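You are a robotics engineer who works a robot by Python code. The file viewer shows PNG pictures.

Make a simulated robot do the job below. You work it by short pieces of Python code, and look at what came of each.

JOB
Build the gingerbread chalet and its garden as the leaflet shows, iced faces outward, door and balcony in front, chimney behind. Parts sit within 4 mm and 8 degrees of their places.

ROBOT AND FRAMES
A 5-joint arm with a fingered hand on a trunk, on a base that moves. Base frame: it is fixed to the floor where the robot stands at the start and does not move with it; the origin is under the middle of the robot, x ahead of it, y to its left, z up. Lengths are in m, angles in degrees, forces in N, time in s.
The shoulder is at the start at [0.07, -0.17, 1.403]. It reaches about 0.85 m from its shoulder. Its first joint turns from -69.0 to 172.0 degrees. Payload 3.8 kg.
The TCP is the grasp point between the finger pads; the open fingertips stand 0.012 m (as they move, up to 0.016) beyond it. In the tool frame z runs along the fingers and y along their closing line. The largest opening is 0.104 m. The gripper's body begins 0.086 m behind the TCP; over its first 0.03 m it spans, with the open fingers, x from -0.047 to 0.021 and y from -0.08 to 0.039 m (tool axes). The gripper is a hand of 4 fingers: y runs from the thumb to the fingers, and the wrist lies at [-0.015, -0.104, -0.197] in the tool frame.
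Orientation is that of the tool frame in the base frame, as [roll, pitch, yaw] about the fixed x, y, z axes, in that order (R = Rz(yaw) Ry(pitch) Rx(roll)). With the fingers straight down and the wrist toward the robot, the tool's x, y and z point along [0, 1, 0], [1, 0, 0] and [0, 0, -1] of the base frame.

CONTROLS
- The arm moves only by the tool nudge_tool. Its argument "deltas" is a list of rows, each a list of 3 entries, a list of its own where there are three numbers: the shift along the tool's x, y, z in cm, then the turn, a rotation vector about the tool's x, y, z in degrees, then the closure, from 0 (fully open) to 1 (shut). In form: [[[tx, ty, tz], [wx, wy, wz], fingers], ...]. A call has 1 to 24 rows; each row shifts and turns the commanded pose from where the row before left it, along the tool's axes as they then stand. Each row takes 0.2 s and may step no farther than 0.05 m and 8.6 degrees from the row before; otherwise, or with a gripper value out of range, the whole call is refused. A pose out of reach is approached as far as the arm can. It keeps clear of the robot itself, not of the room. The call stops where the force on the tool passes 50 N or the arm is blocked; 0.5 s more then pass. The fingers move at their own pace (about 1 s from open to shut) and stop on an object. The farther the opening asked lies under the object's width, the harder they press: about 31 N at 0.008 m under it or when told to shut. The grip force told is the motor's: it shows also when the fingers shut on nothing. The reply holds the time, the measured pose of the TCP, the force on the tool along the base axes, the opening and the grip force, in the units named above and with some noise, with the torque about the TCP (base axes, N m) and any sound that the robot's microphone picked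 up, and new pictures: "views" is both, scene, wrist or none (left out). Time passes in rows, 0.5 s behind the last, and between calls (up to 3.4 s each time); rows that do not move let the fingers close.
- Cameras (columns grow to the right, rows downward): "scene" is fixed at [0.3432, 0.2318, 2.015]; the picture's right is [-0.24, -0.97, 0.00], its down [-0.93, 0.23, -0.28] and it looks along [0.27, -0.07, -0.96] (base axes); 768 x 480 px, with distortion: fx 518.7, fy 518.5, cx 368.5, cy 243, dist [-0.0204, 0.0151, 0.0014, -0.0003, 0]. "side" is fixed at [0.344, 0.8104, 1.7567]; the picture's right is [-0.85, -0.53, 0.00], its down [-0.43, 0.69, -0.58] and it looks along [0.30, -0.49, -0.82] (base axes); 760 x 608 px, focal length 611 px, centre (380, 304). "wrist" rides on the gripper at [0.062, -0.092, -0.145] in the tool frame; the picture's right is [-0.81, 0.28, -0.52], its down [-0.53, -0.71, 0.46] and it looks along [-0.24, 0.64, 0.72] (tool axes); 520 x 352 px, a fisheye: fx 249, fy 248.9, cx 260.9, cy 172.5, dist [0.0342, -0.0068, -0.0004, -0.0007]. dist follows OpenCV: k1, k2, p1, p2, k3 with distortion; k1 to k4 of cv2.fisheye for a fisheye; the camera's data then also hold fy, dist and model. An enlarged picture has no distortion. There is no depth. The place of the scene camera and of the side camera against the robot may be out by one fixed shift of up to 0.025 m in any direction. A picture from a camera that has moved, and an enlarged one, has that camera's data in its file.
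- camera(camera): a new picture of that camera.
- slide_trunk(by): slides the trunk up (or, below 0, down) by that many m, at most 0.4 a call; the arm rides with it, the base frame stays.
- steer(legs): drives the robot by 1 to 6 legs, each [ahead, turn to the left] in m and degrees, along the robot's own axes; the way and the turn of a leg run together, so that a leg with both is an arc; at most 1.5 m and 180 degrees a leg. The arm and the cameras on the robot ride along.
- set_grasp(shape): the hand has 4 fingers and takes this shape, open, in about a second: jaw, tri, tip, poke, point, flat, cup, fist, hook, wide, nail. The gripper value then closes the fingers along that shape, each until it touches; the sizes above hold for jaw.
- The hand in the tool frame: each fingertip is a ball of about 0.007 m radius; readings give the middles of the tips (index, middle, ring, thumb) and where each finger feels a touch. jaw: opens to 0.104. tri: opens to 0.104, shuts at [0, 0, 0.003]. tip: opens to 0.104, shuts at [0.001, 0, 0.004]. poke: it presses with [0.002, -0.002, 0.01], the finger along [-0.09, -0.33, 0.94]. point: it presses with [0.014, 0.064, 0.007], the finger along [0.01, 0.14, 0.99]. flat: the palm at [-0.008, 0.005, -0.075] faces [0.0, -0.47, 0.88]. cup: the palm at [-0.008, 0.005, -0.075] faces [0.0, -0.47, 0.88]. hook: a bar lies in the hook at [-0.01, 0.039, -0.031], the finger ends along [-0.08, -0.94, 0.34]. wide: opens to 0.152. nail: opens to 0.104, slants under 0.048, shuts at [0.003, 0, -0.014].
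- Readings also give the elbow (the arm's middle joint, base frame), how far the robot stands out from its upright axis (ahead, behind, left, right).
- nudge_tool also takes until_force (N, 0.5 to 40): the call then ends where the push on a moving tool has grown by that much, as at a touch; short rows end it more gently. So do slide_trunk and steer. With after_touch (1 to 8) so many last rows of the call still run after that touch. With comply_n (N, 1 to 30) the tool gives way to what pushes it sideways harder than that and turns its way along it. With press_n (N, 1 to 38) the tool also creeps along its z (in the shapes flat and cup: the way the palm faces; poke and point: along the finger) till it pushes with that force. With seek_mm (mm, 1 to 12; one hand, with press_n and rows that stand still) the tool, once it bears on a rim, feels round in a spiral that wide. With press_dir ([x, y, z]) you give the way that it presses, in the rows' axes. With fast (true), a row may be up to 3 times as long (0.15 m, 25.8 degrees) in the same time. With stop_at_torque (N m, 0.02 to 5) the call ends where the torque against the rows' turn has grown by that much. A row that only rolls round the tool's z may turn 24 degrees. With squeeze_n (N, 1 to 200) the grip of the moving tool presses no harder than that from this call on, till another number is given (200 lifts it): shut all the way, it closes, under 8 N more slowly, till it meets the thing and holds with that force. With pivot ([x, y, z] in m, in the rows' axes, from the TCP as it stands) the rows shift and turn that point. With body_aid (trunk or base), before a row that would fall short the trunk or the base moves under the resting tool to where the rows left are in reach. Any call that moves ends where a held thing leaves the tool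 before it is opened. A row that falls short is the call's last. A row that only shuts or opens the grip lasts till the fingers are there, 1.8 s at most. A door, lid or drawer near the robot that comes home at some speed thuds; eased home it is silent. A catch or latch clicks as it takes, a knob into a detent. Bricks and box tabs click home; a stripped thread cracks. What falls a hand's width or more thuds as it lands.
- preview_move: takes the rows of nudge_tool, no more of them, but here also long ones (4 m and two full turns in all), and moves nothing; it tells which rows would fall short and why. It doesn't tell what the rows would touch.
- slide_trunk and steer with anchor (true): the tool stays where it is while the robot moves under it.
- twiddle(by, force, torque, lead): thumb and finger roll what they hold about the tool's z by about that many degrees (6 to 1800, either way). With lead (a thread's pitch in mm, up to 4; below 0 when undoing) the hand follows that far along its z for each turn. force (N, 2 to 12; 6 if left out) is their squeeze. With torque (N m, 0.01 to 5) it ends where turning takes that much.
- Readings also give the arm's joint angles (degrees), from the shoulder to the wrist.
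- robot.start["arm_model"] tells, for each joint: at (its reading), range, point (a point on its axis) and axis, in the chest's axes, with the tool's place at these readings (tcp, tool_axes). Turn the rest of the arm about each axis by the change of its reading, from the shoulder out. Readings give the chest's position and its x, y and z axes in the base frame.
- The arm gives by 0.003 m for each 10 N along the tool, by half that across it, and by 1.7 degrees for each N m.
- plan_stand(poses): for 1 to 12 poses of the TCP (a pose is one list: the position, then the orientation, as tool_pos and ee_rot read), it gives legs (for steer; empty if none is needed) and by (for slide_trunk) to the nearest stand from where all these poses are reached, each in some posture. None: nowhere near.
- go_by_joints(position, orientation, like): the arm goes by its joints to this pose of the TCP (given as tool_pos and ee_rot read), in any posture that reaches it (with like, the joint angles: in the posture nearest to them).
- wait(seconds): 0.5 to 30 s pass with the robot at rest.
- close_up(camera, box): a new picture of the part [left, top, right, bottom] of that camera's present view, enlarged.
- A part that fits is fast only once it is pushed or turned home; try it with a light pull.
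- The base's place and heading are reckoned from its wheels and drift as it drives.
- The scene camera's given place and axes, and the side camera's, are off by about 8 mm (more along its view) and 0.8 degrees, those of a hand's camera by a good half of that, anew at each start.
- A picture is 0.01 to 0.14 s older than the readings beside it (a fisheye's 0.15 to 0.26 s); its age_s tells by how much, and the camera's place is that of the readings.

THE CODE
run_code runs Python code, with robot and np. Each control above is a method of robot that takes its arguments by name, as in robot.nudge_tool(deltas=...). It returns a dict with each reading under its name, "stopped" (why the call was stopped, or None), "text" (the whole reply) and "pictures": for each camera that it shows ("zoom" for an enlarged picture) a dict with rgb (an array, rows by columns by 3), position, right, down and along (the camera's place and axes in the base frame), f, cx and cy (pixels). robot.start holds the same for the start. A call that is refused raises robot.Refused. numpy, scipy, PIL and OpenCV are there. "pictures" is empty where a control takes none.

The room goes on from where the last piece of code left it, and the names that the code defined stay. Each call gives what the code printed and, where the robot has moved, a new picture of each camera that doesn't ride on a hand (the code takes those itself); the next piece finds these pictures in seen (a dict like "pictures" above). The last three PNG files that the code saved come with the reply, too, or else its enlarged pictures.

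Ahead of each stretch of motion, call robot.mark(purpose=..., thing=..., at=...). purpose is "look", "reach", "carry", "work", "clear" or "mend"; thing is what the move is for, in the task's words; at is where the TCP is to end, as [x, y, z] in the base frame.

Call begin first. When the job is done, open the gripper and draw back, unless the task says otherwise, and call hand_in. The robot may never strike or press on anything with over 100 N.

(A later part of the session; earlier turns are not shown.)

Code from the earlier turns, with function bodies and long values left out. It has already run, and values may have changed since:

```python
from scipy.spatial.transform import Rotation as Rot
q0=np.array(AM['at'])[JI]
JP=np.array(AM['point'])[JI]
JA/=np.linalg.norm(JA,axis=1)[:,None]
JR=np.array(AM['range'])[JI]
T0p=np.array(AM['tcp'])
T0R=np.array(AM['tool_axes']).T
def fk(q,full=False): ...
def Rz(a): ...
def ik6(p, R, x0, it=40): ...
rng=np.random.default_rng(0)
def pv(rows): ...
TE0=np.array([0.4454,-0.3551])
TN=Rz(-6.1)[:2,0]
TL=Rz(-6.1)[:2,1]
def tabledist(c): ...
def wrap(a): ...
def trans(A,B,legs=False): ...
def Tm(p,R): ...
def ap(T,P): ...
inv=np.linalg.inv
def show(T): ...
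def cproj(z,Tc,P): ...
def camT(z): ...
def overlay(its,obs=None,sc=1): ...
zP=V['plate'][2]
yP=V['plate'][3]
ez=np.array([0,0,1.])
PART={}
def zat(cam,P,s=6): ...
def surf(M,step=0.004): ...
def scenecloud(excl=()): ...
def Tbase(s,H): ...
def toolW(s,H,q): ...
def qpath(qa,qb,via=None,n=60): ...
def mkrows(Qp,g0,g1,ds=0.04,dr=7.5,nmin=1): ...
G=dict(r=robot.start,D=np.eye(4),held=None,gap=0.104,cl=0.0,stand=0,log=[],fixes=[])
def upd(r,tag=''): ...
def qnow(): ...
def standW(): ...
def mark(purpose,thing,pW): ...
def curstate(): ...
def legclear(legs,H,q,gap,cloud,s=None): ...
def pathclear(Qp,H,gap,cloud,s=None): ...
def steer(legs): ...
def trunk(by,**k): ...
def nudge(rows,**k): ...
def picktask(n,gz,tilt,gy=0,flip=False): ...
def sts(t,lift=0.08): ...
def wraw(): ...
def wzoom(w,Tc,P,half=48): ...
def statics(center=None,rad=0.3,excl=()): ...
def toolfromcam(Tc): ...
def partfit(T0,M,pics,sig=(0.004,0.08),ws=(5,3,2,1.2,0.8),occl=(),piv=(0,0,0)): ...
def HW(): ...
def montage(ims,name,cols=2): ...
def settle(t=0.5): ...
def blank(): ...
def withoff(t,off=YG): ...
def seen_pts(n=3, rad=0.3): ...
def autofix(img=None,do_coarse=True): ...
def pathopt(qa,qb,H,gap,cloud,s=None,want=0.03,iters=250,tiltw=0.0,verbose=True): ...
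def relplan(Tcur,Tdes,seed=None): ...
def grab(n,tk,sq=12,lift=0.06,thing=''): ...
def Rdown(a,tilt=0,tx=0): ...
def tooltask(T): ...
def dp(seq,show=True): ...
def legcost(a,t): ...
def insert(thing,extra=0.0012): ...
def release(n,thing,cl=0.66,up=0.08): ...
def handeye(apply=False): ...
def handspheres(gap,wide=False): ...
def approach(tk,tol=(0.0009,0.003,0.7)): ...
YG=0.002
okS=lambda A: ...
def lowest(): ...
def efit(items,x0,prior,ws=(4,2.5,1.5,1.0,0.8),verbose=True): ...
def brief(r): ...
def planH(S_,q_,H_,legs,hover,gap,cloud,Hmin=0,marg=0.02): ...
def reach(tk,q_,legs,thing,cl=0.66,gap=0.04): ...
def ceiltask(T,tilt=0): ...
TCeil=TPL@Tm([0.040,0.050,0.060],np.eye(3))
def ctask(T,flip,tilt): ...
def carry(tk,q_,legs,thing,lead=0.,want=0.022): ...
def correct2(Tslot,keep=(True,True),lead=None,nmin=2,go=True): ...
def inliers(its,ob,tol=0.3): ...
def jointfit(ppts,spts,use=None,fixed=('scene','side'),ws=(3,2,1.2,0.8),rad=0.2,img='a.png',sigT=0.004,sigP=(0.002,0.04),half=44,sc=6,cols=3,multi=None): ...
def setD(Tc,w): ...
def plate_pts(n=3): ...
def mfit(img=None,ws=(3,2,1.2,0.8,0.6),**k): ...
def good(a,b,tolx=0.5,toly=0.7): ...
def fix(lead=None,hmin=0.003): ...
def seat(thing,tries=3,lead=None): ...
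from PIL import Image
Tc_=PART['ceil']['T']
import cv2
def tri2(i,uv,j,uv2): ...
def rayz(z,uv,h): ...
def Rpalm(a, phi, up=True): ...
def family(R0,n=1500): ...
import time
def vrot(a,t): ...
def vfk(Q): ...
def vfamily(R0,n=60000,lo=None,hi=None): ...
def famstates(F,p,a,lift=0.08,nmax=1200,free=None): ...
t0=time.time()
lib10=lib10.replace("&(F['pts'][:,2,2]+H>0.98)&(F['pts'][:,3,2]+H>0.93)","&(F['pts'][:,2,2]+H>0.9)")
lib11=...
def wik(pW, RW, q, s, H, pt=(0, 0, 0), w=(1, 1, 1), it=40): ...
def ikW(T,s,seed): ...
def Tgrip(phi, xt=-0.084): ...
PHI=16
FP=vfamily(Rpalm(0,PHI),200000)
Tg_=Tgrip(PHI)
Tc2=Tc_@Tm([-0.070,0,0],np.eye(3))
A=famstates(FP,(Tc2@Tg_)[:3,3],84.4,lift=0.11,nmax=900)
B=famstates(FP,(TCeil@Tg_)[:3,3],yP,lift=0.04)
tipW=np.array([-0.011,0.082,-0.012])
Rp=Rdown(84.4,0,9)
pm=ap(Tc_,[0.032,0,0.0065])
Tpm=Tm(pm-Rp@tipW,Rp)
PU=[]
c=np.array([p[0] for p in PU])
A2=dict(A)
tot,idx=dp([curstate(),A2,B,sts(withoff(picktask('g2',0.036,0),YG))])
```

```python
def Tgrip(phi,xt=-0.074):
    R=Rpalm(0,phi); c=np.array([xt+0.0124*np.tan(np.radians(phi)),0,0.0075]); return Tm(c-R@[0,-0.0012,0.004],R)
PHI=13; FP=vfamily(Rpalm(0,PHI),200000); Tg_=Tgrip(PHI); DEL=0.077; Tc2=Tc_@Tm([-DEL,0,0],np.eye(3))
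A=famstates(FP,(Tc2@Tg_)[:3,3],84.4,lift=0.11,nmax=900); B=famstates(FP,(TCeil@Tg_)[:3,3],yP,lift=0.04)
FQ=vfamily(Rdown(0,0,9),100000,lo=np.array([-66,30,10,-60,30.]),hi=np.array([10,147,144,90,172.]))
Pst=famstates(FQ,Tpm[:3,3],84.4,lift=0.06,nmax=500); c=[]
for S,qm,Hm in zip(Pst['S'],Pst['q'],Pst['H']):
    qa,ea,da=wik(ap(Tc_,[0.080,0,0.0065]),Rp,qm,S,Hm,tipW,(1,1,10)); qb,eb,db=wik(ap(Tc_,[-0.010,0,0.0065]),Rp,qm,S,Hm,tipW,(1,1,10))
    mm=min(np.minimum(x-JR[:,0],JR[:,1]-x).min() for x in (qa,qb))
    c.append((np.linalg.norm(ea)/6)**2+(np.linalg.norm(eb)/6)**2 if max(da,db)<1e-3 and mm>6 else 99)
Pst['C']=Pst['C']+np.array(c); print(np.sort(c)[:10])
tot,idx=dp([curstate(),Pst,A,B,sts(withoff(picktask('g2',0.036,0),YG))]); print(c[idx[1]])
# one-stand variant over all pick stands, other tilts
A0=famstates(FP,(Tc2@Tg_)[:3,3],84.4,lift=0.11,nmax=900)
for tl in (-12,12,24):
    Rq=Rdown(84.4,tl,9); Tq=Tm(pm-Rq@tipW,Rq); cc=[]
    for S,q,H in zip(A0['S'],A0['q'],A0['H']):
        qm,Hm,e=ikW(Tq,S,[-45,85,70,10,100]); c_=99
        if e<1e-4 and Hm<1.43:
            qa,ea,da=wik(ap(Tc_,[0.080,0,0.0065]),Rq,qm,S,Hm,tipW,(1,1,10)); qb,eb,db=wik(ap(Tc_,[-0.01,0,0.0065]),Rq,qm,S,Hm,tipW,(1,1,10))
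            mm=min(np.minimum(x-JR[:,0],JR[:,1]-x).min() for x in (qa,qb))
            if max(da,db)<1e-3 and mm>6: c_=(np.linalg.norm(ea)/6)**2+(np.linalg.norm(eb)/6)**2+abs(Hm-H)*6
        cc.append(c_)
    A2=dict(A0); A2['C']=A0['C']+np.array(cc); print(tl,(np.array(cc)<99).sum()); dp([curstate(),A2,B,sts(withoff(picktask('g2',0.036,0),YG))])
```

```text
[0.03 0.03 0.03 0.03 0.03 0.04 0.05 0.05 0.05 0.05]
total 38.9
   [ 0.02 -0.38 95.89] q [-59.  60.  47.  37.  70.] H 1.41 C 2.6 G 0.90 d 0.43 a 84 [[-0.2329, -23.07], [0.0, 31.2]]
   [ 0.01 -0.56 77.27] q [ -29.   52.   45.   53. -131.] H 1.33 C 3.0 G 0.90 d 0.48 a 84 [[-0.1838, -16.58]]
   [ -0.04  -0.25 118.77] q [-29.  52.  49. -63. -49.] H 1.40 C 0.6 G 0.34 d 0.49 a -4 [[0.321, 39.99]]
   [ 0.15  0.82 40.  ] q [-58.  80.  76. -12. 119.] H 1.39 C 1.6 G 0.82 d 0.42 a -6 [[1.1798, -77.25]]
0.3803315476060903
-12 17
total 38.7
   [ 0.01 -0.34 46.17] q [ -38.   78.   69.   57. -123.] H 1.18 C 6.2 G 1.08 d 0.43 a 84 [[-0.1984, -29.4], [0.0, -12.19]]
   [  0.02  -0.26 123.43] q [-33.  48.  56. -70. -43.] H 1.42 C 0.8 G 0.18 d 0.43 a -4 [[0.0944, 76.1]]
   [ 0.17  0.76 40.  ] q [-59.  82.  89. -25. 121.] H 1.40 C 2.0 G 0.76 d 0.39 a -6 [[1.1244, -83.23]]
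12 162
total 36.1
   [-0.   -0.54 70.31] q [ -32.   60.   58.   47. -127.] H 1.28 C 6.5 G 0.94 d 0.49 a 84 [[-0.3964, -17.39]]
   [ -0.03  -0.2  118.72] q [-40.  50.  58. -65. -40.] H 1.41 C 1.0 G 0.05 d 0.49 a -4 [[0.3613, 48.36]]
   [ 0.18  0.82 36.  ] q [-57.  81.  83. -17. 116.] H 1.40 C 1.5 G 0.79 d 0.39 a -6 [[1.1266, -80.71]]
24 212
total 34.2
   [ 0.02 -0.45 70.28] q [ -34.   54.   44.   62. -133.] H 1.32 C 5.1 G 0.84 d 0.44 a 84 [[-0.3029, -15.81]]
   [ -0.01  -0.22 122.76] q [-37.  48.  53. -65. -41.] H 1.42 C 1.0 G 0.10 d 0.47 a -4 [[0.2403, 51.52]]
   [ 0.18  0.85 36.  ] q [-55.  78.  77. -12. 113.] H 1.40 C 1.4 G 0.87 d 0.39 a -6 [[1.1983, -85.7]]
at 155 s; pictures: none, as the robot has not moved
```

```python
tl=17; Rq=Rdown(84.4,tl,9); pm=ap(Tc_,[0.032,0,0.009]); Tq=Tm(pm-Rq@tipW,Rq)
FP=vfamily(Rpalm(0,PHI),400000,lo=np.array([-66,20,10,-100,-172.]),hi=np.array([10,110,120,100,-20.]))
A0=famstates(FP,(Tc2@Tg_)[:3,3],84.4,lift=0.11,nmax=2000); cc=[];QM=[]
for S,q,H in zip(A0['S'],A0['q'],A0['H']):
    c_=99; qm=None
    if S[1]>-0.62 and S[2]<90 and tabledist(S[:2])>0.37:
        qm,Hm,e=ikW(Tq,S,[-45,85,70,10,100])
        if e<1e-4 and Hm<1.43:
            qa,ea,da=wik(ap(Tc_,[0.080,0,0.009]),Rq,qm,S,Hm,tipW,(1,1,10)); qb,eb,db=wik(ap(Tc_,[-0.01,0,0.009]),Rq,qm,S,Hm,tipW,(1,1,10))
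            mm=min(np.minimum(x-JR[:,0],JR[:,1]-x).min() for x in (qa,qb))
            if max(da,db)<1e-3 and mm>8: c_=(np.linalg.norm(ea)/6)**2+(np.linalg.norm(eb)/6)**2+abs(Hm-H)*6; qm=(qm,Hm,qa,ea,qb,eb)
    cc.append(c_); QM.append(qm)
A2=dict(A0); A2['C']=A0['C']+np.array(cc); print((np.array(cc)<99).sum()); tot,idx=dp([curstate(),A2,B,sts(withoff(picktask('g2',0.036,0),YG))])
i=idx[1]; print(QM[i]); S_=A0['S'][i]; qP=A0['q'][i]; HP=A0['H'][i]; legs=trans(standW()[None],S_[None],True); cloud=scenecloud()
print(legs,legclear(legs,HW(),qnow(),0.152,cloud), pathclear(qpath(qnow(),QM[i][2]),HW(),0.152,cloud,S_))
for H in (QM[i][1]+0.05,QM[i][1]+0.1): print(H,pathclear(qpath(qnow(),QM[i][2]),H,0.152,cloud,S_))
```

```text
263
total 35.2
   [ 0.   -0.43 61.26] q [ -36.   64.   56.   57. -127.] H 1.26 C 5.3 G 0.92 d 0.45 a 84 [[-0.2812, -25.16]]
   [  0.    -0.22 119.17] q [-38.  50.  63. -71. -41.] H 1.41 C 0.9 G 0.11 d 0.46 a -4 [[0.216, 57.62]]
   [ 0.12  0.8  48.  ] q [-58.  76.  69.  -9. 122.] H 1.40 C 2.0 G 0.92 d 0.45 a -6 [[1.0906, -71.09]]
(array([-56.16, 114.89,  63.  ,  54.73, 103.58]), np.float64(1.1847575720921886), array([-57.52, 122.74,  66.06,  46.25, 108.18]), array([3.65, 5.71, 0.03]), array([-56.2 , 109.46,  58.79,  62.88, 100.53]), array([-2.32, -4.49, -0.03]))
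[[-0.2812, -25.16]] (np.float64(0.066), 'hand-sideA', 0.39) (np.float64(0.153), 'hand-roof')
1.2347575720921886 (np.float64(-0.072), 'hand-table')
1.2847575720921887 (np.float64(-0.022), 'hand-table')
at 155 s; pictures: none, as the robot has not moved
```

```python
qM,HM=QM[i][0],QM[i][1]
mark('reach','ceiling',ap(Tc_,[0.0,0,0.01]))
steer(legs); autofix('a.png')
print(G['r']['fingertips'],G['r']['finger_gap'])
s=standW(); qm,Hm,e=ikW(Tq,s,qM); print(s,qm,Hm,e); print(ikW(Tc2@Tg_,s,qP))
```

```text
t 157.8  F [0.7, -0.5, -0.8] gap 0.1517 grip 0.1 q [-54.1  74.2  55.7  37.8  79.2] H 1.469  
 stand [-0.   -0.43 62.4 ]
  coarse 1.7 1.7 0.0 score 21.4 next 18.7 n 520
  wfix n 1407 med 0.13 x [-0.7  2.4  0.1] [-0.11  0.09  0.14] sd [0.12 0.15 0.21]
[[0.0064, 0.0835, -0.0135], [-0.0116, 0.0833, -0.0139], [-0.0275, 0.0841, -0.017], [-0.0002, -0.0837, -0.0144]] 0.1517
[ 0.   -0.43 62.54] [-56.88 113.11  62.19  54.6  102.77] 1.1939317928790436 2.7276747899492335e-07
(array([ -36.22,   63.15,   53.77,   58.57, -128.09]), np.float64(1.2659879848895297), np.float64(2.3156254455112758e-07))
at 158 s; pictures: scene, side, a.png
```

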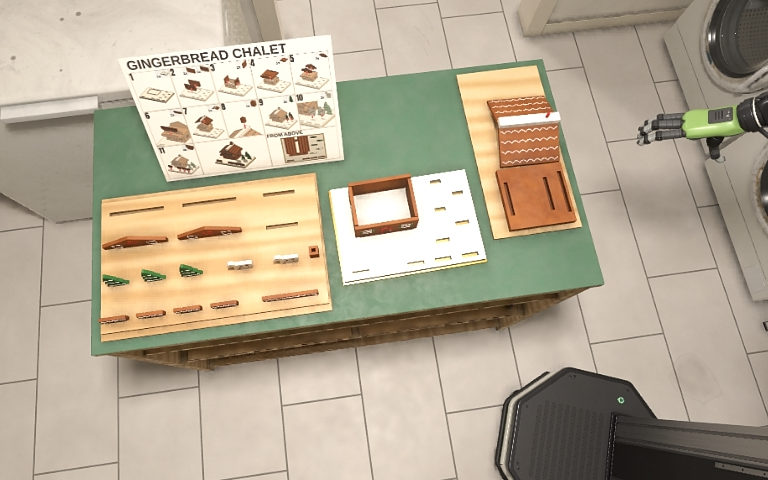

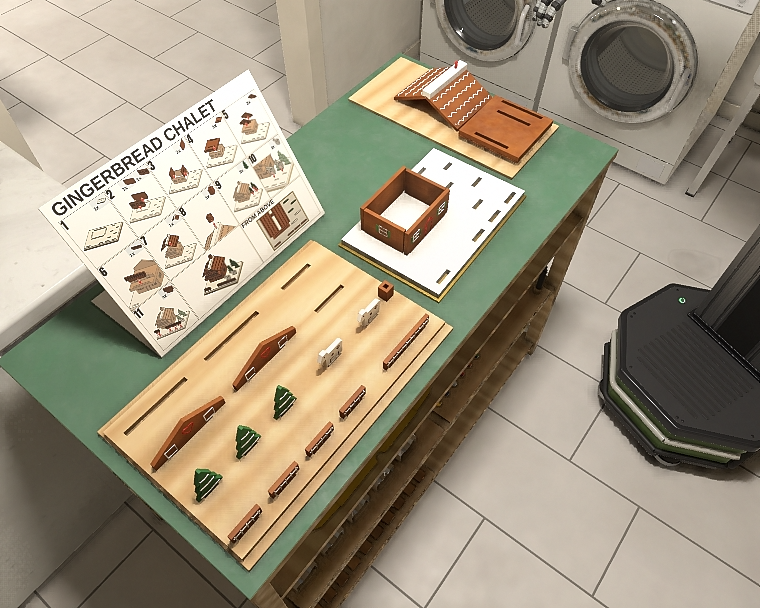

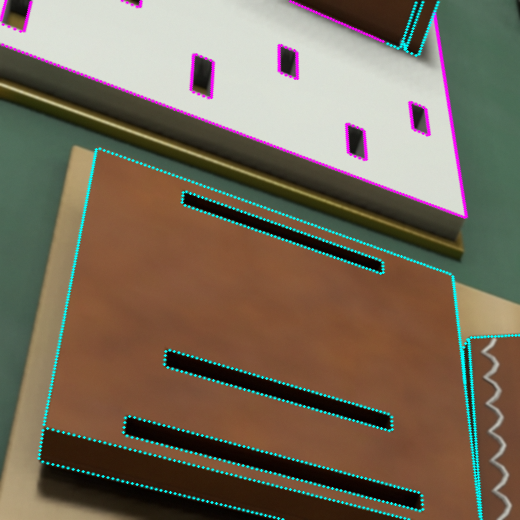

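```python
np.set_printoptions(precision=4)
w=wraw(); Tcw=G['D']@camT(w); zz=wzoom(w,Tcw,ap(Tc_,[-0.094,0.02,0]),50); im=np.asarray(zz['rgb'],float); Image.fromarray((255*(im/255)**0.5).astype(np.uint8)).resize((900,900),Image.LANCZOS).save('b.png')
tipW=np.array([-0.0116,0.0833,-0.0139]); s=standW()
def pushq(x,H,q,T=None): return wik(ap(Tc_ if T is None else T,[x,0,0.0095]),Rq,q,s,H,tipW,(1,1,10))
qa,ea,da=pushq(0.078,Hm,qm); cloud=scenecloud(); Qp=qpath(qnow(),qa); print(qa,ea,pathclear(Qp,HW(),0.152,cloud))
rows=mkrows(Qp,0,0.0); print(len(rows)); pv(rows)
mark('reach','ceiling',toolW(s,Hm,qa)[:3,3])
nudge(rows); trunk(Hm+0.03-HW()); autofix('a.png'); print(show(inv(Tc_)@G['Tt']), ap(inv(Tc_)@G['Tt'],G['r']['fingertips'])*1000)
```

```text
[-58.0535 120.1474  65.501   46.4083 106.9378] [3.2599 5.1414 0.03  ] (np.float64(0.147), 'hand-roof')
10
... -> every row is in reach
fingertips at the last pose, as now bent (base frame): [[0.659, -0.177, 1.154], [0.676, -0.179, 1.151], [0.692, -0.18, 1.15], [0.653, -0.341, 1.187]]
 t 160.2  F [-0.5, -0.1, 1.0] gap 0.1517 grip 0.0 q [-58.2 120.3  65.7  46.2 106.8] H 1.469  
 t 163.3  F [-0.5, -0.2, -0.2] gap 0.1517 grip 0.0 q [-57.9 120.2  65.3  46.8 106.8] H 1.223  
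  coarse -0.3 -3.0 -0.3 score 20.3 next 17.6 n 801
  wfix n 1069 med 0.13 x [-1.1 -0.5  4.1] [-0.1   0.05  0.16] sd [0.12 0.06 0.09]
p [-8.5 11.8 48.8] mm rpy [-168.24  -11.68   89.37] [[ 76.0738  17.8769  46.3507]
 [ 75.7634   0.1645  43.1298]
 [ 76.9998 -16.0023  42.7229]
 [-87.5702   6.1436  79.2628]]
at 163 s; pictures: scene, side, b.png, a.png
```

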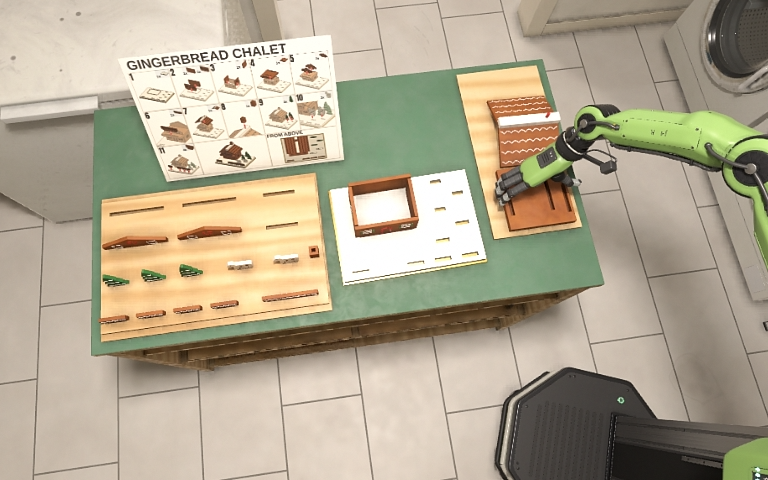

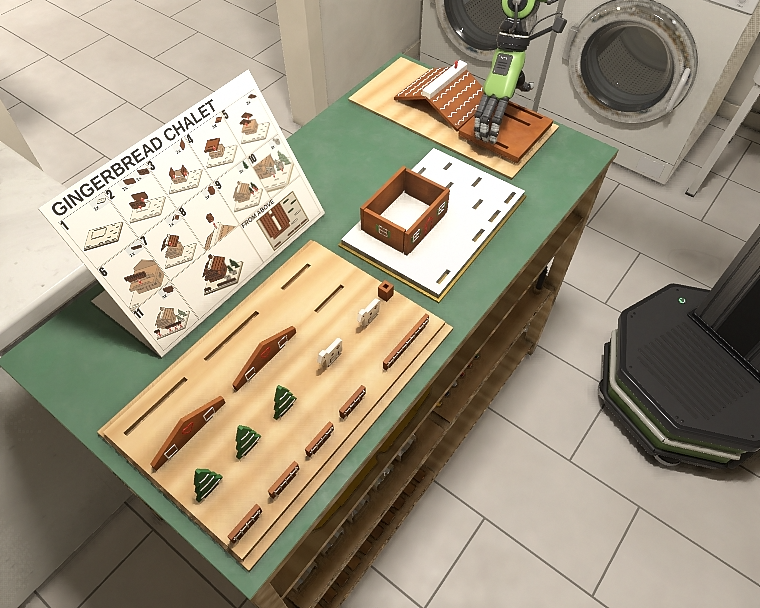

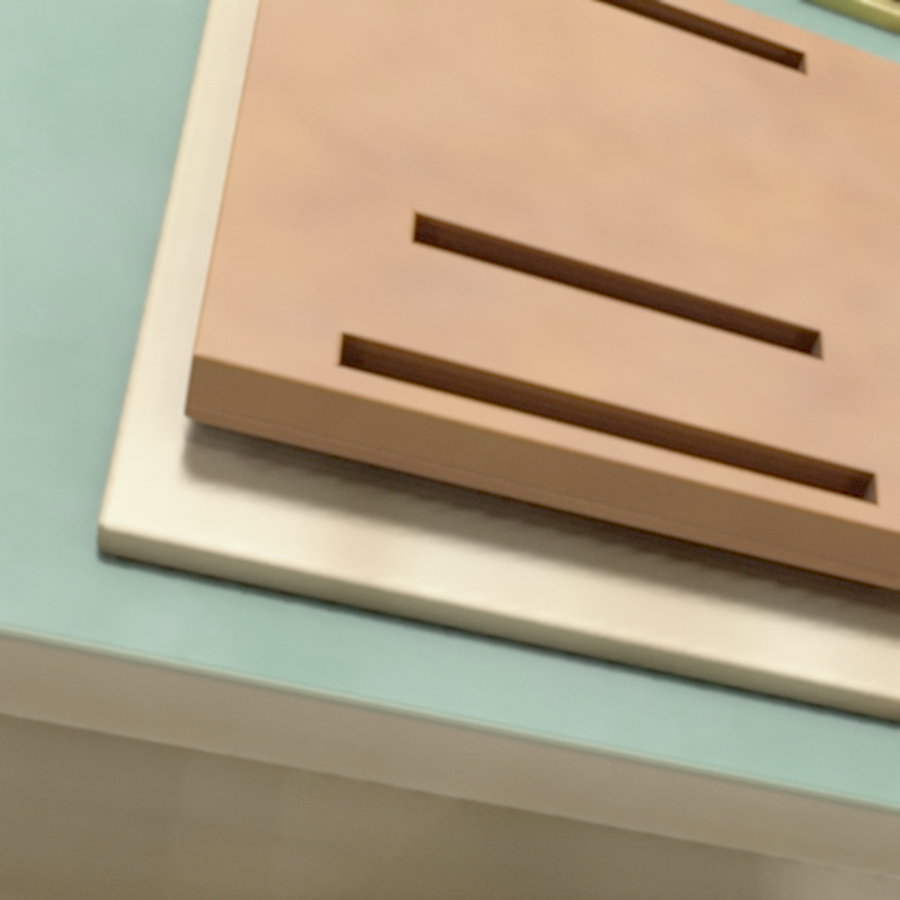

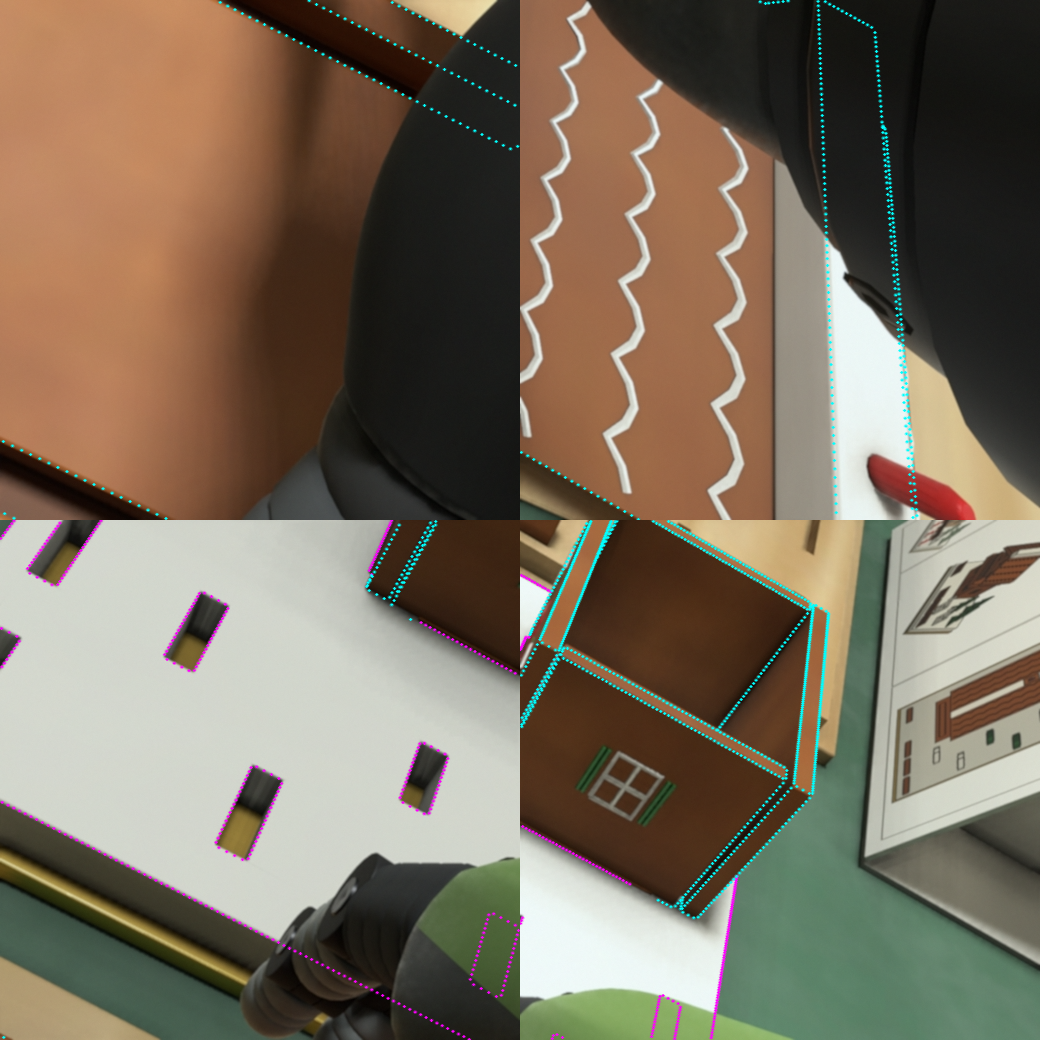

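```python
def modelfix():
    # stand for which my arm model gives the measured tool pose
    return G['Tt']@inv(toolW(standW(),HW(),qnow()))
Xm=modelfix(); print(show(Xm))
E=inv(Tc_)@G['Tt']; tip=ap(E,tipW); dz=0.009-tip[2]
r=trunk(dz,until_force=4); assert not r['stopped']
G['Tt'][2,3]+=dz; s=standW(); H=HW(); q=qnow(); Qp=[q]
for x in np.linspace(tip[0],-0.0112,19)[1:]:
    q,e,d=wik(ap(inv(Xm)@Tc_,[x,0.0+0.002*(tip[0]-x)/0.087,0.009]),Xm[:3,:3].T@Rq,q,s,H,tipW,(1,1,10)); Qp.append(q)
Qp=np.array(Qp); print(Qp[[0,1,-1]],e,d)
for q in Qp[[0,9,-1]]: print((ap(inv(Tc_)@Xm@toolW(s,H,q),G['r']['fingertips'])*1000).round(1).tolist())
rows=mkrows(Qp,0,0.0,ds=0.010); print(len(rows)); pv(rows)
```

```text
p [ 0.2 -3.4 -2.8] mm rpy [-0.18  0.   -0.02]
 t 165.9  F [-0.2, 0.1, -0.1] gap 0.1517 grip 0.1 q [-58.  120.1  65.4  46.6 106.7] H 1.189  
[[-58.     120.1     65.4     46.6    106.7   ]
 [-57.5766 119.1622  65.2682  47.5178 106.23  ]
 [-56.5939 107.3908  58.3127  63.034   99.5673]] [-2.5736 -4.9109 -0.0352] 5.0709428848482325e-06
[[75.6, 17.2, 10.9], [75.3, -0.5, 7.7], [76.5, -16.7, 7.3], [-88.0, 5.6, 43.9]]
[[32.4, 18.3, 14.0], [32.3, 1.0, 9.0], [33.6, -15.1, 7.1], [-132.7, 3.9, 37.3]]
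[[-11.3, 18.8, 15.4], [-11.2, 2.0, 9.0], [-9.8, -13.8, 5.7], [-177.0, 2.7, 31.7]]
10
... -> every row is in reach
fingertips at the last pose, as now bent (base frame): [[0.648, -0.263, 0.879], [0.664, -0.265, 0.872], [0.68, -0.265, 0.869], [0.646, -0.43, 0.895]]
at 166 s; pictures: scene, side
```

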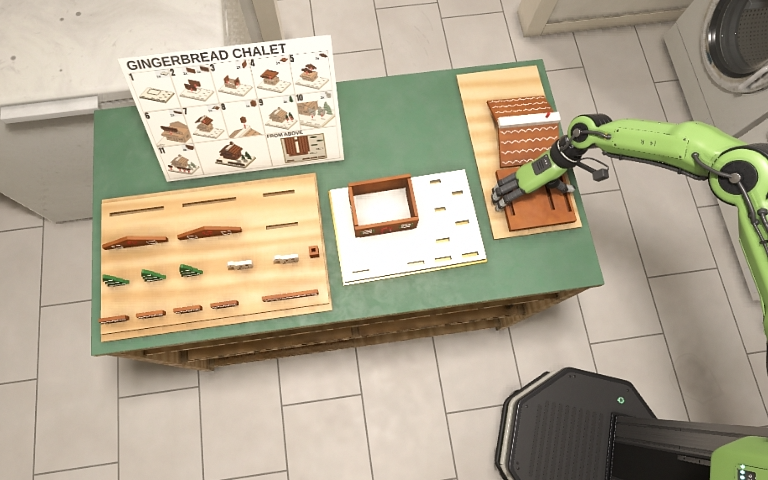

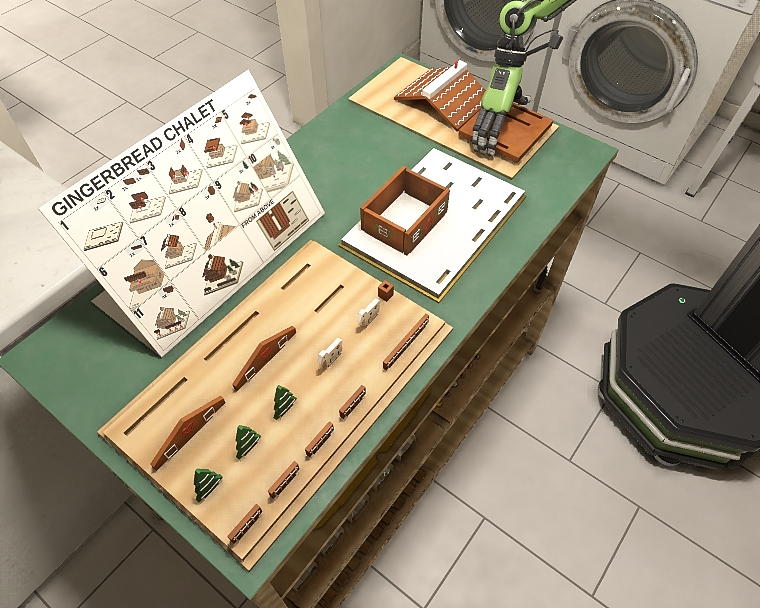

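```python
q=qnow(); Qp=[q]
for x in np.linspace(tip[0],-0.0112,19)[1:]:
    u=min(1,(tip[0]-x)/0.01)
    q,e,d=wik(ap(inv(Xm)@Tc_,[x,0.002*(tip[0]-x)/0.087-0.0005,0.0085]),Xm[:3,:3].T@Rz(-2.0*u)@Rq,q,s,H,tipW,(1,1,10)); Qp.append(q)
Qp=np.array(Qp)
for q in Qp[[2,9,-1]]: print((ap(inv(Tc_)@Xm@toolW(s,H,q),G['r']['fingertips'])*1000).round(1).tolist())
rows=mkrows(Qp,0,0.0,ds=0.010)
mark('work','ceiling',(Xm@toolW(s,H,Qp[-1]))[:3,3])
r=nudge(rows,until_force=12); print(r['text'][-600:])
PART['ceil']['T']=Tc_@Tm([-0.077,0,0],np.eye(3)); PART['ceil']['goal']=Tc_; 
p=PART['ceil']; ctr=ap(p['T'],[-0.017,0,0.01]); zs=[zat(c,ctr,5) for c in ('scene','side')]
T,its,sd=partfit(p['T'],p['M'],[(z,camT(z)) for z in zs],sig=(0.004,0.06),ws=(6,4,2.5,1.5,1)); print(show(inv(Tc_)@T),sd); p['T']=T; montage(overlay(its),'a.png')
```

```text
[[66.9, 17.3, 12.4], [66.1, -0.3, 8.5], [66.8, -16.5, 7.5], [-97.7, 10.1, 41.2]]
[[33.0, 17.7, 13.7], [32.3, 0.5, 8.5], [33.0, -15.6, 6.3], [-132.7, 8.7, 35.7]]
[[-10.7, 18.2, 15.2], [-11.2, 1.5, 8.5], [-10.4, -14.3, 4.9], [-177.0, 7.5, 30.4]]
 t 169.9  F [0.3, 1.4, 1.0] gap 0.1518 grip 0.1 q [-55.8 106.5  59.2  62.2 101.3] H 1.189 [75.9, None, 76.4, None] 
de
fingertips: [[0.0059, 0.0823, -0.0156], [-0.011, 0.0842, -0.0126], [-0.0275, 0.0841, -0.017], [-0.0002, -0.0837, -0.0144]]
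touch: [[0.0063, 0.0759, -0.0167], -, [-0.0303, 0.0764, -0.032], -]
joint angles: [-55.8, 106.5, 0.0, 59.2, 0.0, 62.2, 101.3]
elbow: [0.5036, -0.5104, 1.2187]
joints allow a turn about the tool's z of: [0.0, 0.0]
trunk travel left (down, up): [-0.641, 0.299]
robot x, y, heading: [-0.0113, -0.4237, 61.7]
stands out: [0.48, 0.272, 0.309, 0.718]
chest position: [-0.0112, -0.4246, 1.1894]
chest axes: [[0.4704, 0.8825, -0.0001], [-0.8825, 0.4704, 0.0002], [0.0003, 0.0, 1.0]]
  edges sc:583 0.10 si:676 0.14
p [-77.5  -1.6  -0.1] mm rpy [0.07 0.03 1.44] [0.0001 0.0001 0.0001 0.0012 0.0007 0.0008]
at 170 s; pictures: scene, side, a.png
```

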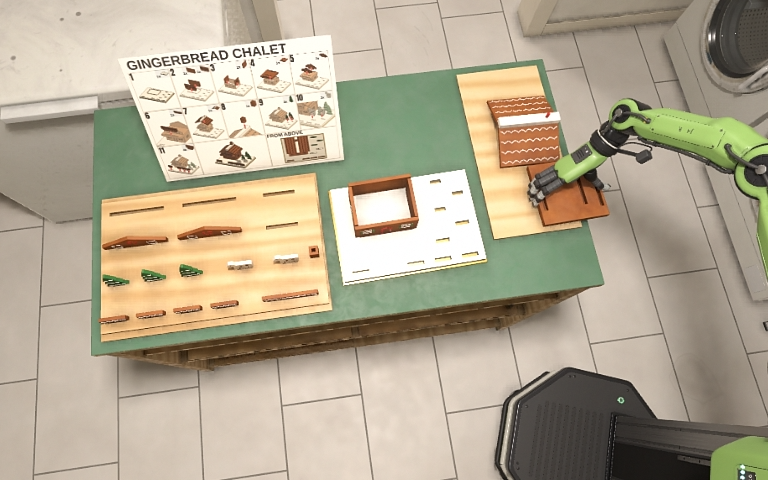

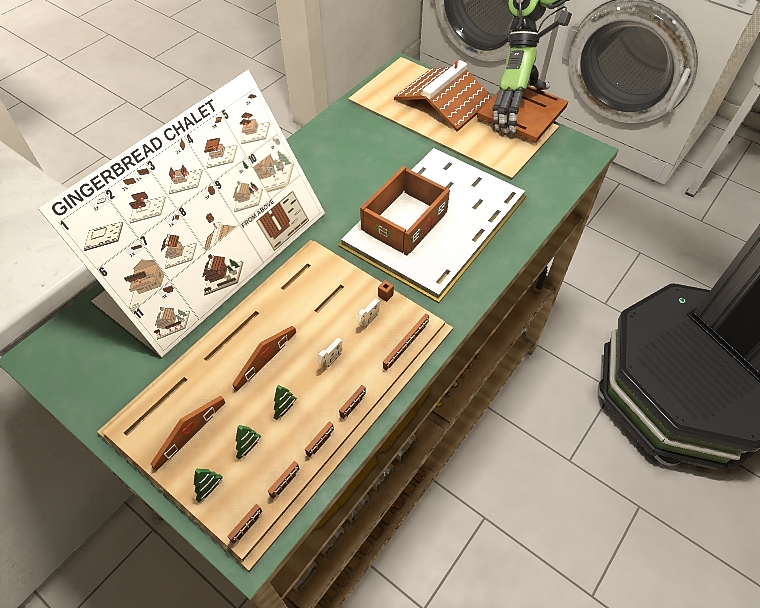

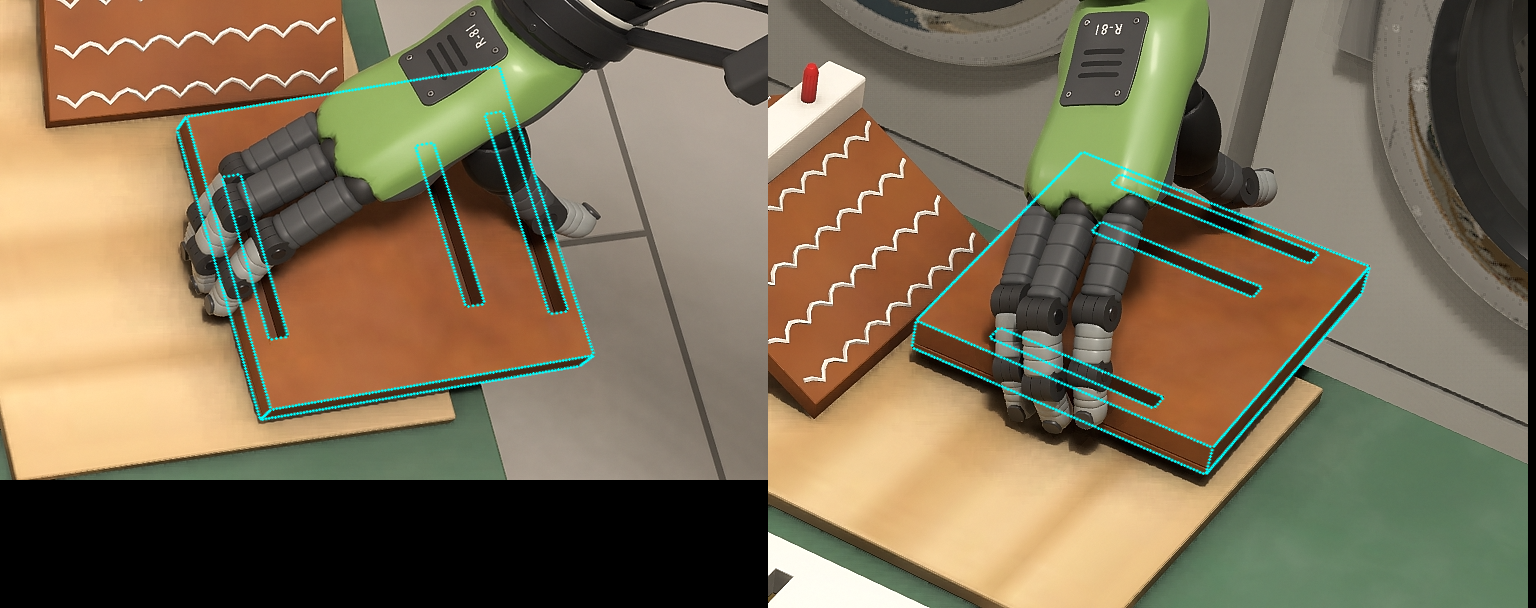

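```python
lib12='''
def clearance(s,H,q,gap,cloud,held=None):
    p,R,pts,axs=fk(q,True); B=Tbase(s,H); T=B@Tm(p,R); hs=handspheres(gap); C=ap(T,hs[:,:3]); r=hs[:,3]
    A=ap(B,np.vstack([np.linspace(pts[1],pts[2],6),np.linspace(pts[2],pts[3],8)])); C=np.vstack([C,A]); r=np.r_[r,np.full(6,0.06),np.linspace(0.06,0.042,8)]; who=['hand']*len(hs)+['arm']*14
    if held is not None:
        P=surf(held[0]); P=ap(T@held[1],P[::3 if len(P)<2500 else 9]); C=np.vstack([C,P]); r=np.r_[r,np.zeros(len(P))]; who+=['part']*len(P)
    d,i=cloud[0].query(C); d=d-r; k=d.argmin(); l=(C[:,:2]-TE0)@TL; dd=(C[:,:2]-TE0)@TN
    zt=np.where(l>0.20,zP,np.where(l>0.005,0.859,0.852)); td=np.maximum(tabledist(C[:,:2])-0.003,0); h=C[:,2]-zt
    dz=np.where(td>0,np.hypot(td,np.maximum(h,0)),h)-r; kz=dz.argmin()
    dc=1.25-(C[:,0]+r).max()
    return min((d[k],who[k]+'-'+cloud[1][i[k]]),(dz[kz],who[kz]+'-table'),(dc,'counter'))
'''
exec(lib12)
Tc2=PART['ceil']['T']; TgC=Tgrip(PHI); Tpk=Tc2@TgC; s=standW()
qP,HP,e=ikW(Tpk,s,qP); print(qP,HP,e,HW())
mark('reach','ceiling',Tpk[:3,3])
trunk(HP-HW()); upd(robot.set_grasp(shape='tri')); G['cl']=0
Tpre=Tc2@Tm([-0.05,0,0],np.eye(3))@TgC; qpre,e,d=wik(Tpre[:3,3],Tpre[:3,:3],qP,s,HW()); print(qpre,e,d)
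cloud=scenecloud(); print(pathclear(qpath(qnow(),qpre),HW(),0.104,cloud),clearance(s,HW(),qpre,0.03,cloud),clearance(s,HW(),qP,0.03,cloud))
Qp=pathopt(qnow(),qpre,HW(),0.07,cloud,want=0.035,iters=500)
for q in Qp[::6]: print(q.round(0),toolW(s,HW(),q)[:3,3].round(3),clearance(s,HW(),q,0.07,cloud))
```

```text
[ -36.5284   64.8612   53.1183   60.5126 -127.2045] 1.2543712172871946 4.506084369866121e-08 1.1937543401503374
 t 171.2  F [0.3, 0.1, 0.3] gap 0.1518 grip 0.1 q [-55.9 106.5  59.1  62.3 101.4] H 1.249  
[ -37.3471   63.587    44.1392   70.3896 -128.7563] [-0.2213 -0.1172 -0.5118] 4.827961898528052e-07
(np.float64(-0.007), 'hand-ceil') (np.float64(0.019821657843086843), 'hand-ceil') (np.float64(0.003946355230224122), 'hand-table')
  path via [  4. -11. -12.  27.   8.   1.   2.   1.   1.  -1.] pen 0.000 (np.float64(0.032), 'hand-ceil')
[-56. 107.  59.  62. 102.] [ 0.653 -0.341  0.938] (np.float64(0.03659190555415138), 'hand-ceil')
[-52. 100.  55.  72.  81.] [ 0.657 -0.377  0.943] (np.float64(0.0466204360225165), 'hand-ceil')
[-49.  93.  50.  80.  59.] [ 0.657 -0.41   0.942] (np.float64(0.0442064660625483), 'hand-ceil')
[-46.  86.  46.  87.  38.] [ 0.656 -0.438  0.933] (np.float64(0.048973028184900076), 'hand-ceil')
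[-44.  80.  42.  91.  16.] [ 0.653 -0.462  0.917] (np.float64(0.04086774197953111), 'hand-ceil')
[-43.  74.  40.  93.  -6.] [ 0.651 -0.48   0.9  ] (np.float64(0.038534030563299494), 'hand-ceil')
[-41.  69.  38.  92. -29.] [ 0.651 -0.491  0.884] (np.float64(0.04145390749679739), 'hand-ceil')
[-40.  66.  38.  89. -53.] [ 0.654 -0.494  0.874] (np.float64(0.0453022642605801), 'hand-ceil')
[-39.  64.  39.  84. -78.] [ 0.658 -0.487  0.871] (np.float64(0.042845016977847025), 'hand-ceil')
[ -38.   63.   41.   77. -103.] [ 0.662 -0.472  0.872] (np.float64(0.037038089850689966), 'hand-ceil')
[ -37.   64.   44.   70. -129.] [ 0.663 -0.452  0.873] (np.float64(0.031899519880669885), 'hand-ceil')
at 172 s; pictures: scene, side
```

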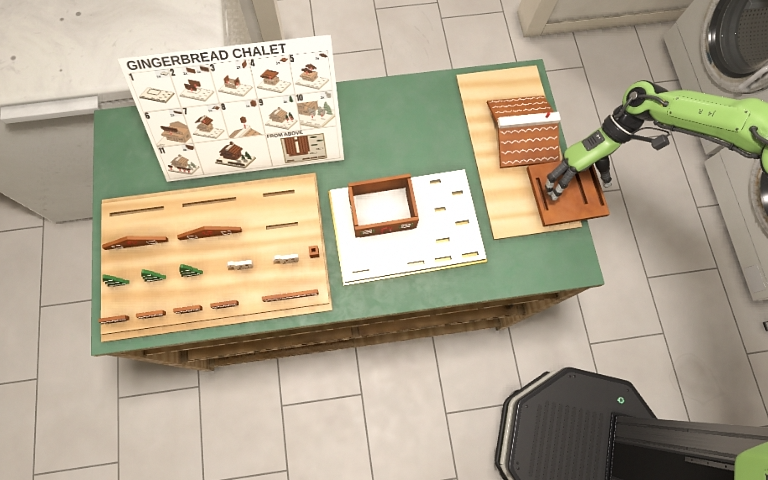

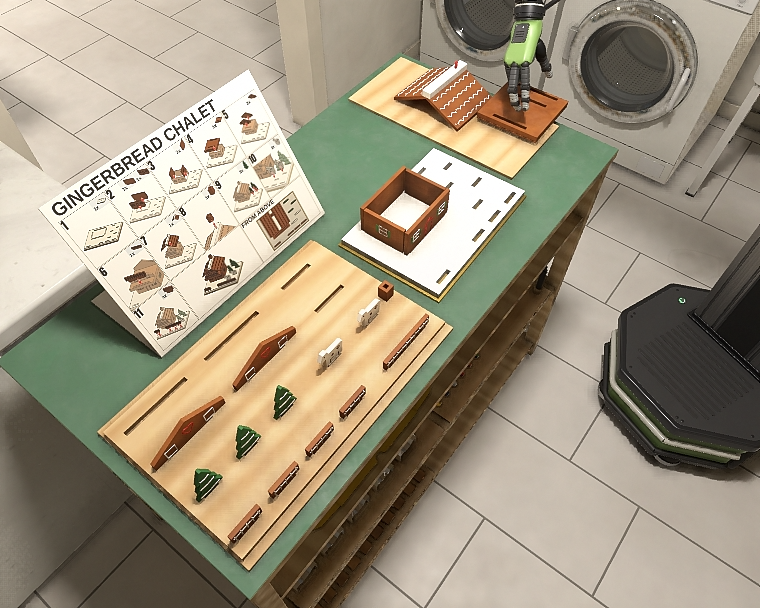

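```python
rows=mkrows(Qp,0,0.72,dr=10.6); print(len(rows))
try: print(robot.preview_move(deltas=rows[:24])['text'])
except Exception as e: print(e)
assert len(rows)<=24
r=nudge(rows,fast=True); settle(); print(qpre, G['r']['fingertips'])
w=wraw(); Image.fromarray(w['rgb']).resize((1040,704),Image.LANCZOS).save('b.png')
Tcw=G['D']@camT(w); montage(overlay([(w,Tcw,M,T,[]) for n,M,T in statics(Tc2[:3,3],0.4)],sc=2),'a.png')
```

```text
22
every row is in reach
fingertips at the last pose, as now bent (base frame): [[0.662, -0.442, 0.809], [0.644, -0.44, 0.809], [0.623, -0.506, 0.862], [0.652, -0.47, 0.926]]
 t 177.0  F [-0.5, -0.5, -0.3] gap 0.0302 grip 0.1 q [ -37.2   63.6   44.    70.9 -128.8] H 1.249  
 t 177.5  F [-0.05, -0.3, -0.06] gap 0.0302 grip 0.0 q [ -37.2   63.6   44.    70.9 -128.6] H 1.249  
[ -37.3471   63.587    44.1392   70.3896 -128.7563] [[0.0085, 0.0208, 0.0043], [-0.0093, 0.0213, 0.0036], [-0.0246, -0.0071, -0.0552], [-0.0004, -0.0215, 0.003]]
at 178 s; pictures: scene, side, b.png, a.png
```

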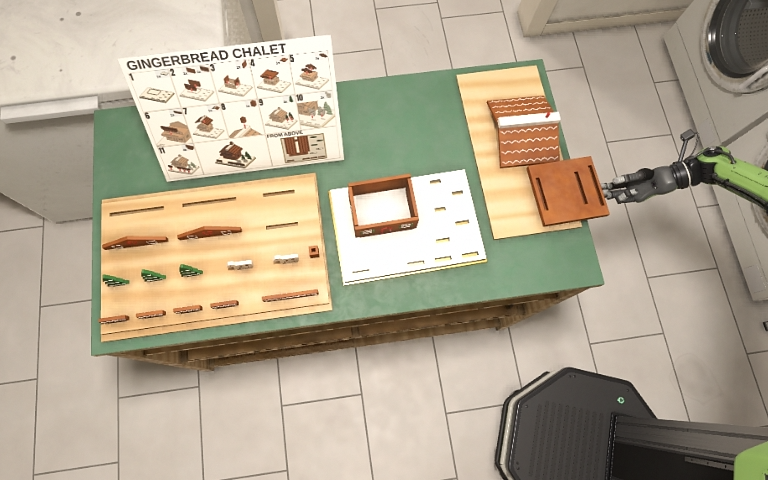

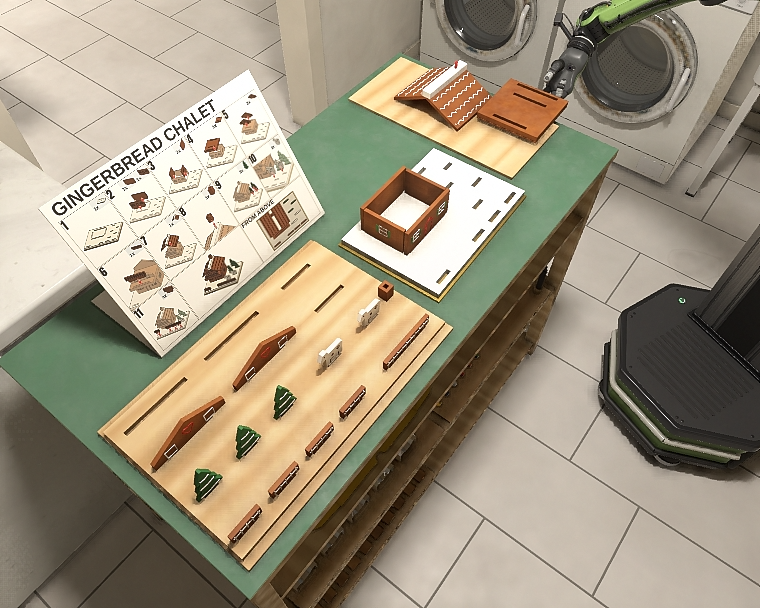

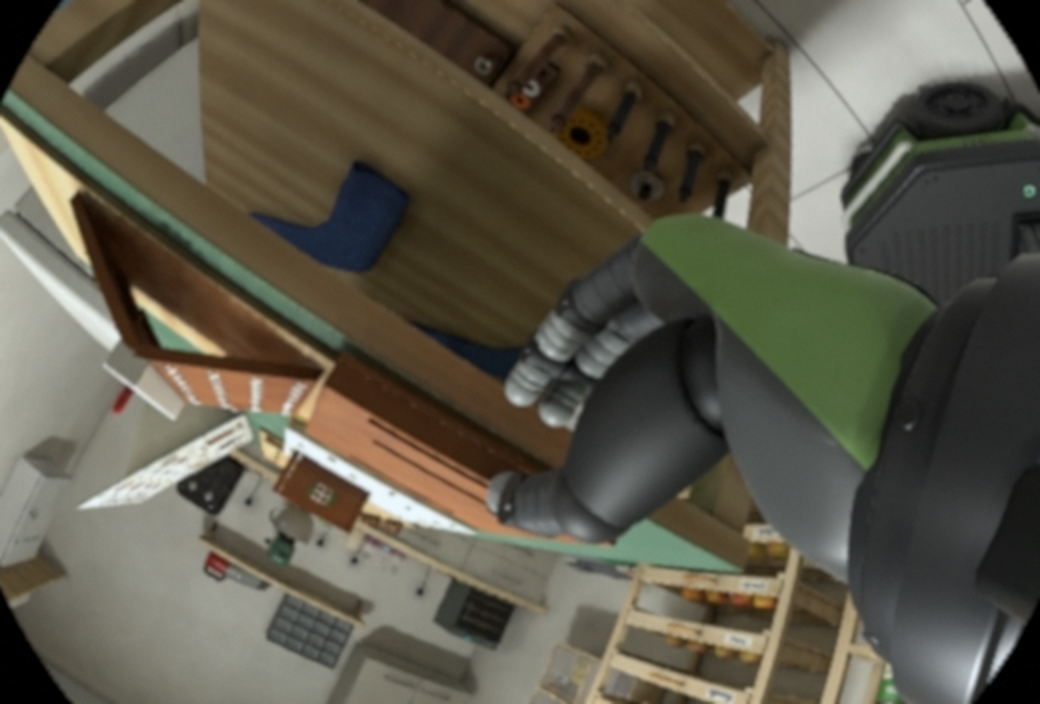

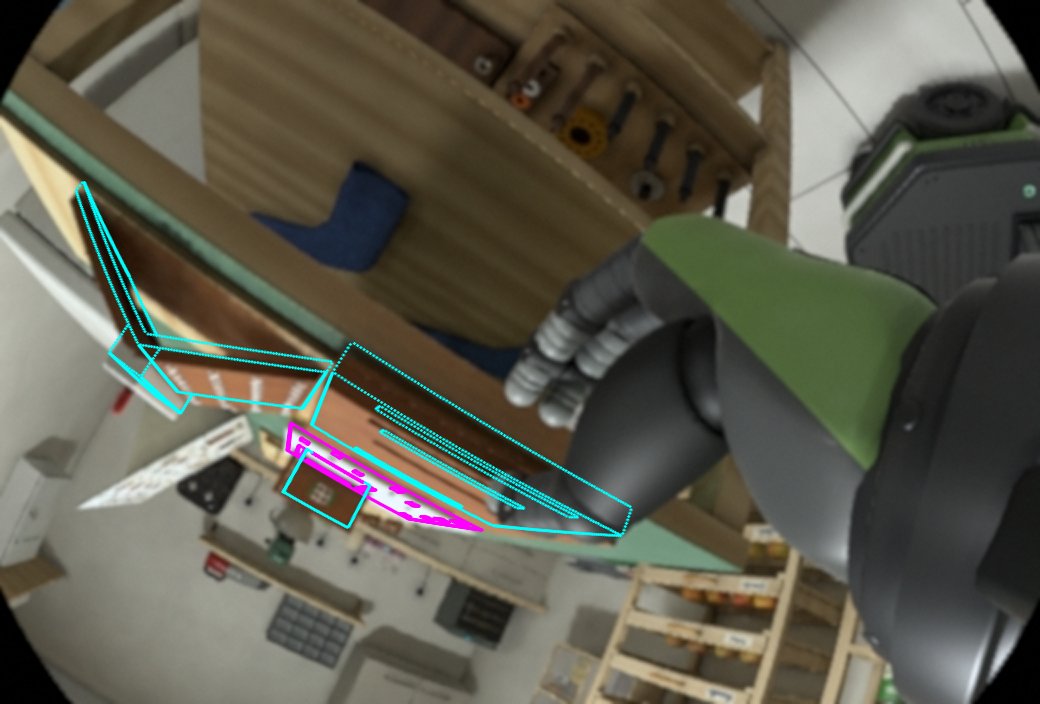

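```python
D0=G['D'].copy(); G['D'][2,3]=0.0
pts=[ap(Tc2,[-0.09,-0.062,0.01]),ap(Tc2,[-0.08,-0.015,0.01]),ap(PART['roof']['T'],[0.07,0,0.04]),ap(PART['sideA']['T'],[0,0,0.03])]
def wfix2(pts,ws=(6,4,2.5,1.5,1),sa=0.012,**k):
    w=wraw(); Tc0=G['D']@camT(w); zs=[wzoom(w,Tc0,P,44) for P in pts]
    Tt=toolfromcam(Tc0); X=inv(Tt)@Tc0; sx=statics(np.mean(pts,0),0.4); hd=[(G['held'][0],Tt@G['held'][1])] if G['held'] else []
    cam=lambda x: Tm(Tt[:3,3]+x[:3],Rot.from_rotvec(x[3:6]).as_matrix()@Tt[:3,:3])@X
    it=lambda x:[(z,cam(x),M,T,[(a,b) for m,a,b in sx if m!=n]+hd) for z in zs for n,M,T in sx]
    G['mask']=Tt; x,ob,cov=efit(it,np.zeros(6),lambda x:x/[0.004,0.004,0.004,sa,sa,sa],ws=ws); G['mask']=None
    print('x',(x[:3]*1000).round(1),np.degrees(x[3:]).round(2),'sd',(np.sqrt(np.diag(cov))[:3]*1000).round(2)); montage(overlay(it(x)),'a.png'); setD(cam(x),w); G['Tt']=toolfromcam(cam(x))
wfix2(pts); print(G['inl'],show(inv(Tc2)@G['Tt'])); print(ap(inv(Tc2)@G['Tt'],G['r']['fingertips'])*1000)
zs=[zat(c,G['Tt'][:3,3],8) for c in ('scene','side')]; ims=[]
for z in zs:
    im=np.array(z['rgb']).copy()
    for u in cproj(z,camT(z),ap(G['Tt'],G['r']['fingertips'])): cv2.circle(im,(int(u[0]),int(u[1])),int(0.0068*z['f']/np.linalg.norm(camT(z)[:3,3]-G['Tt'][:3,3])),(255,0,0),1)
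    ims.append(im)
montage(ims,'b.png')
```

```text
edges wr:1546 0.17
x [-0.1  0.2 -1.9] [0.   0.07 0.09] sd [0.15 0.24 0.06]
0.6870860927152318 p [-125.1    0.2   -0.5] mm rpy [-76.46   0.39 -89.04]
[[-115.8675   -8.0211  -19.8161]
 [-116.7306    9.771   -20.3436]
 [-180.7935   23.8987   -6.3992]
 [-127.1815    0.4084   21.0633]]
at 178 s; pictures: a.png, b.png
```

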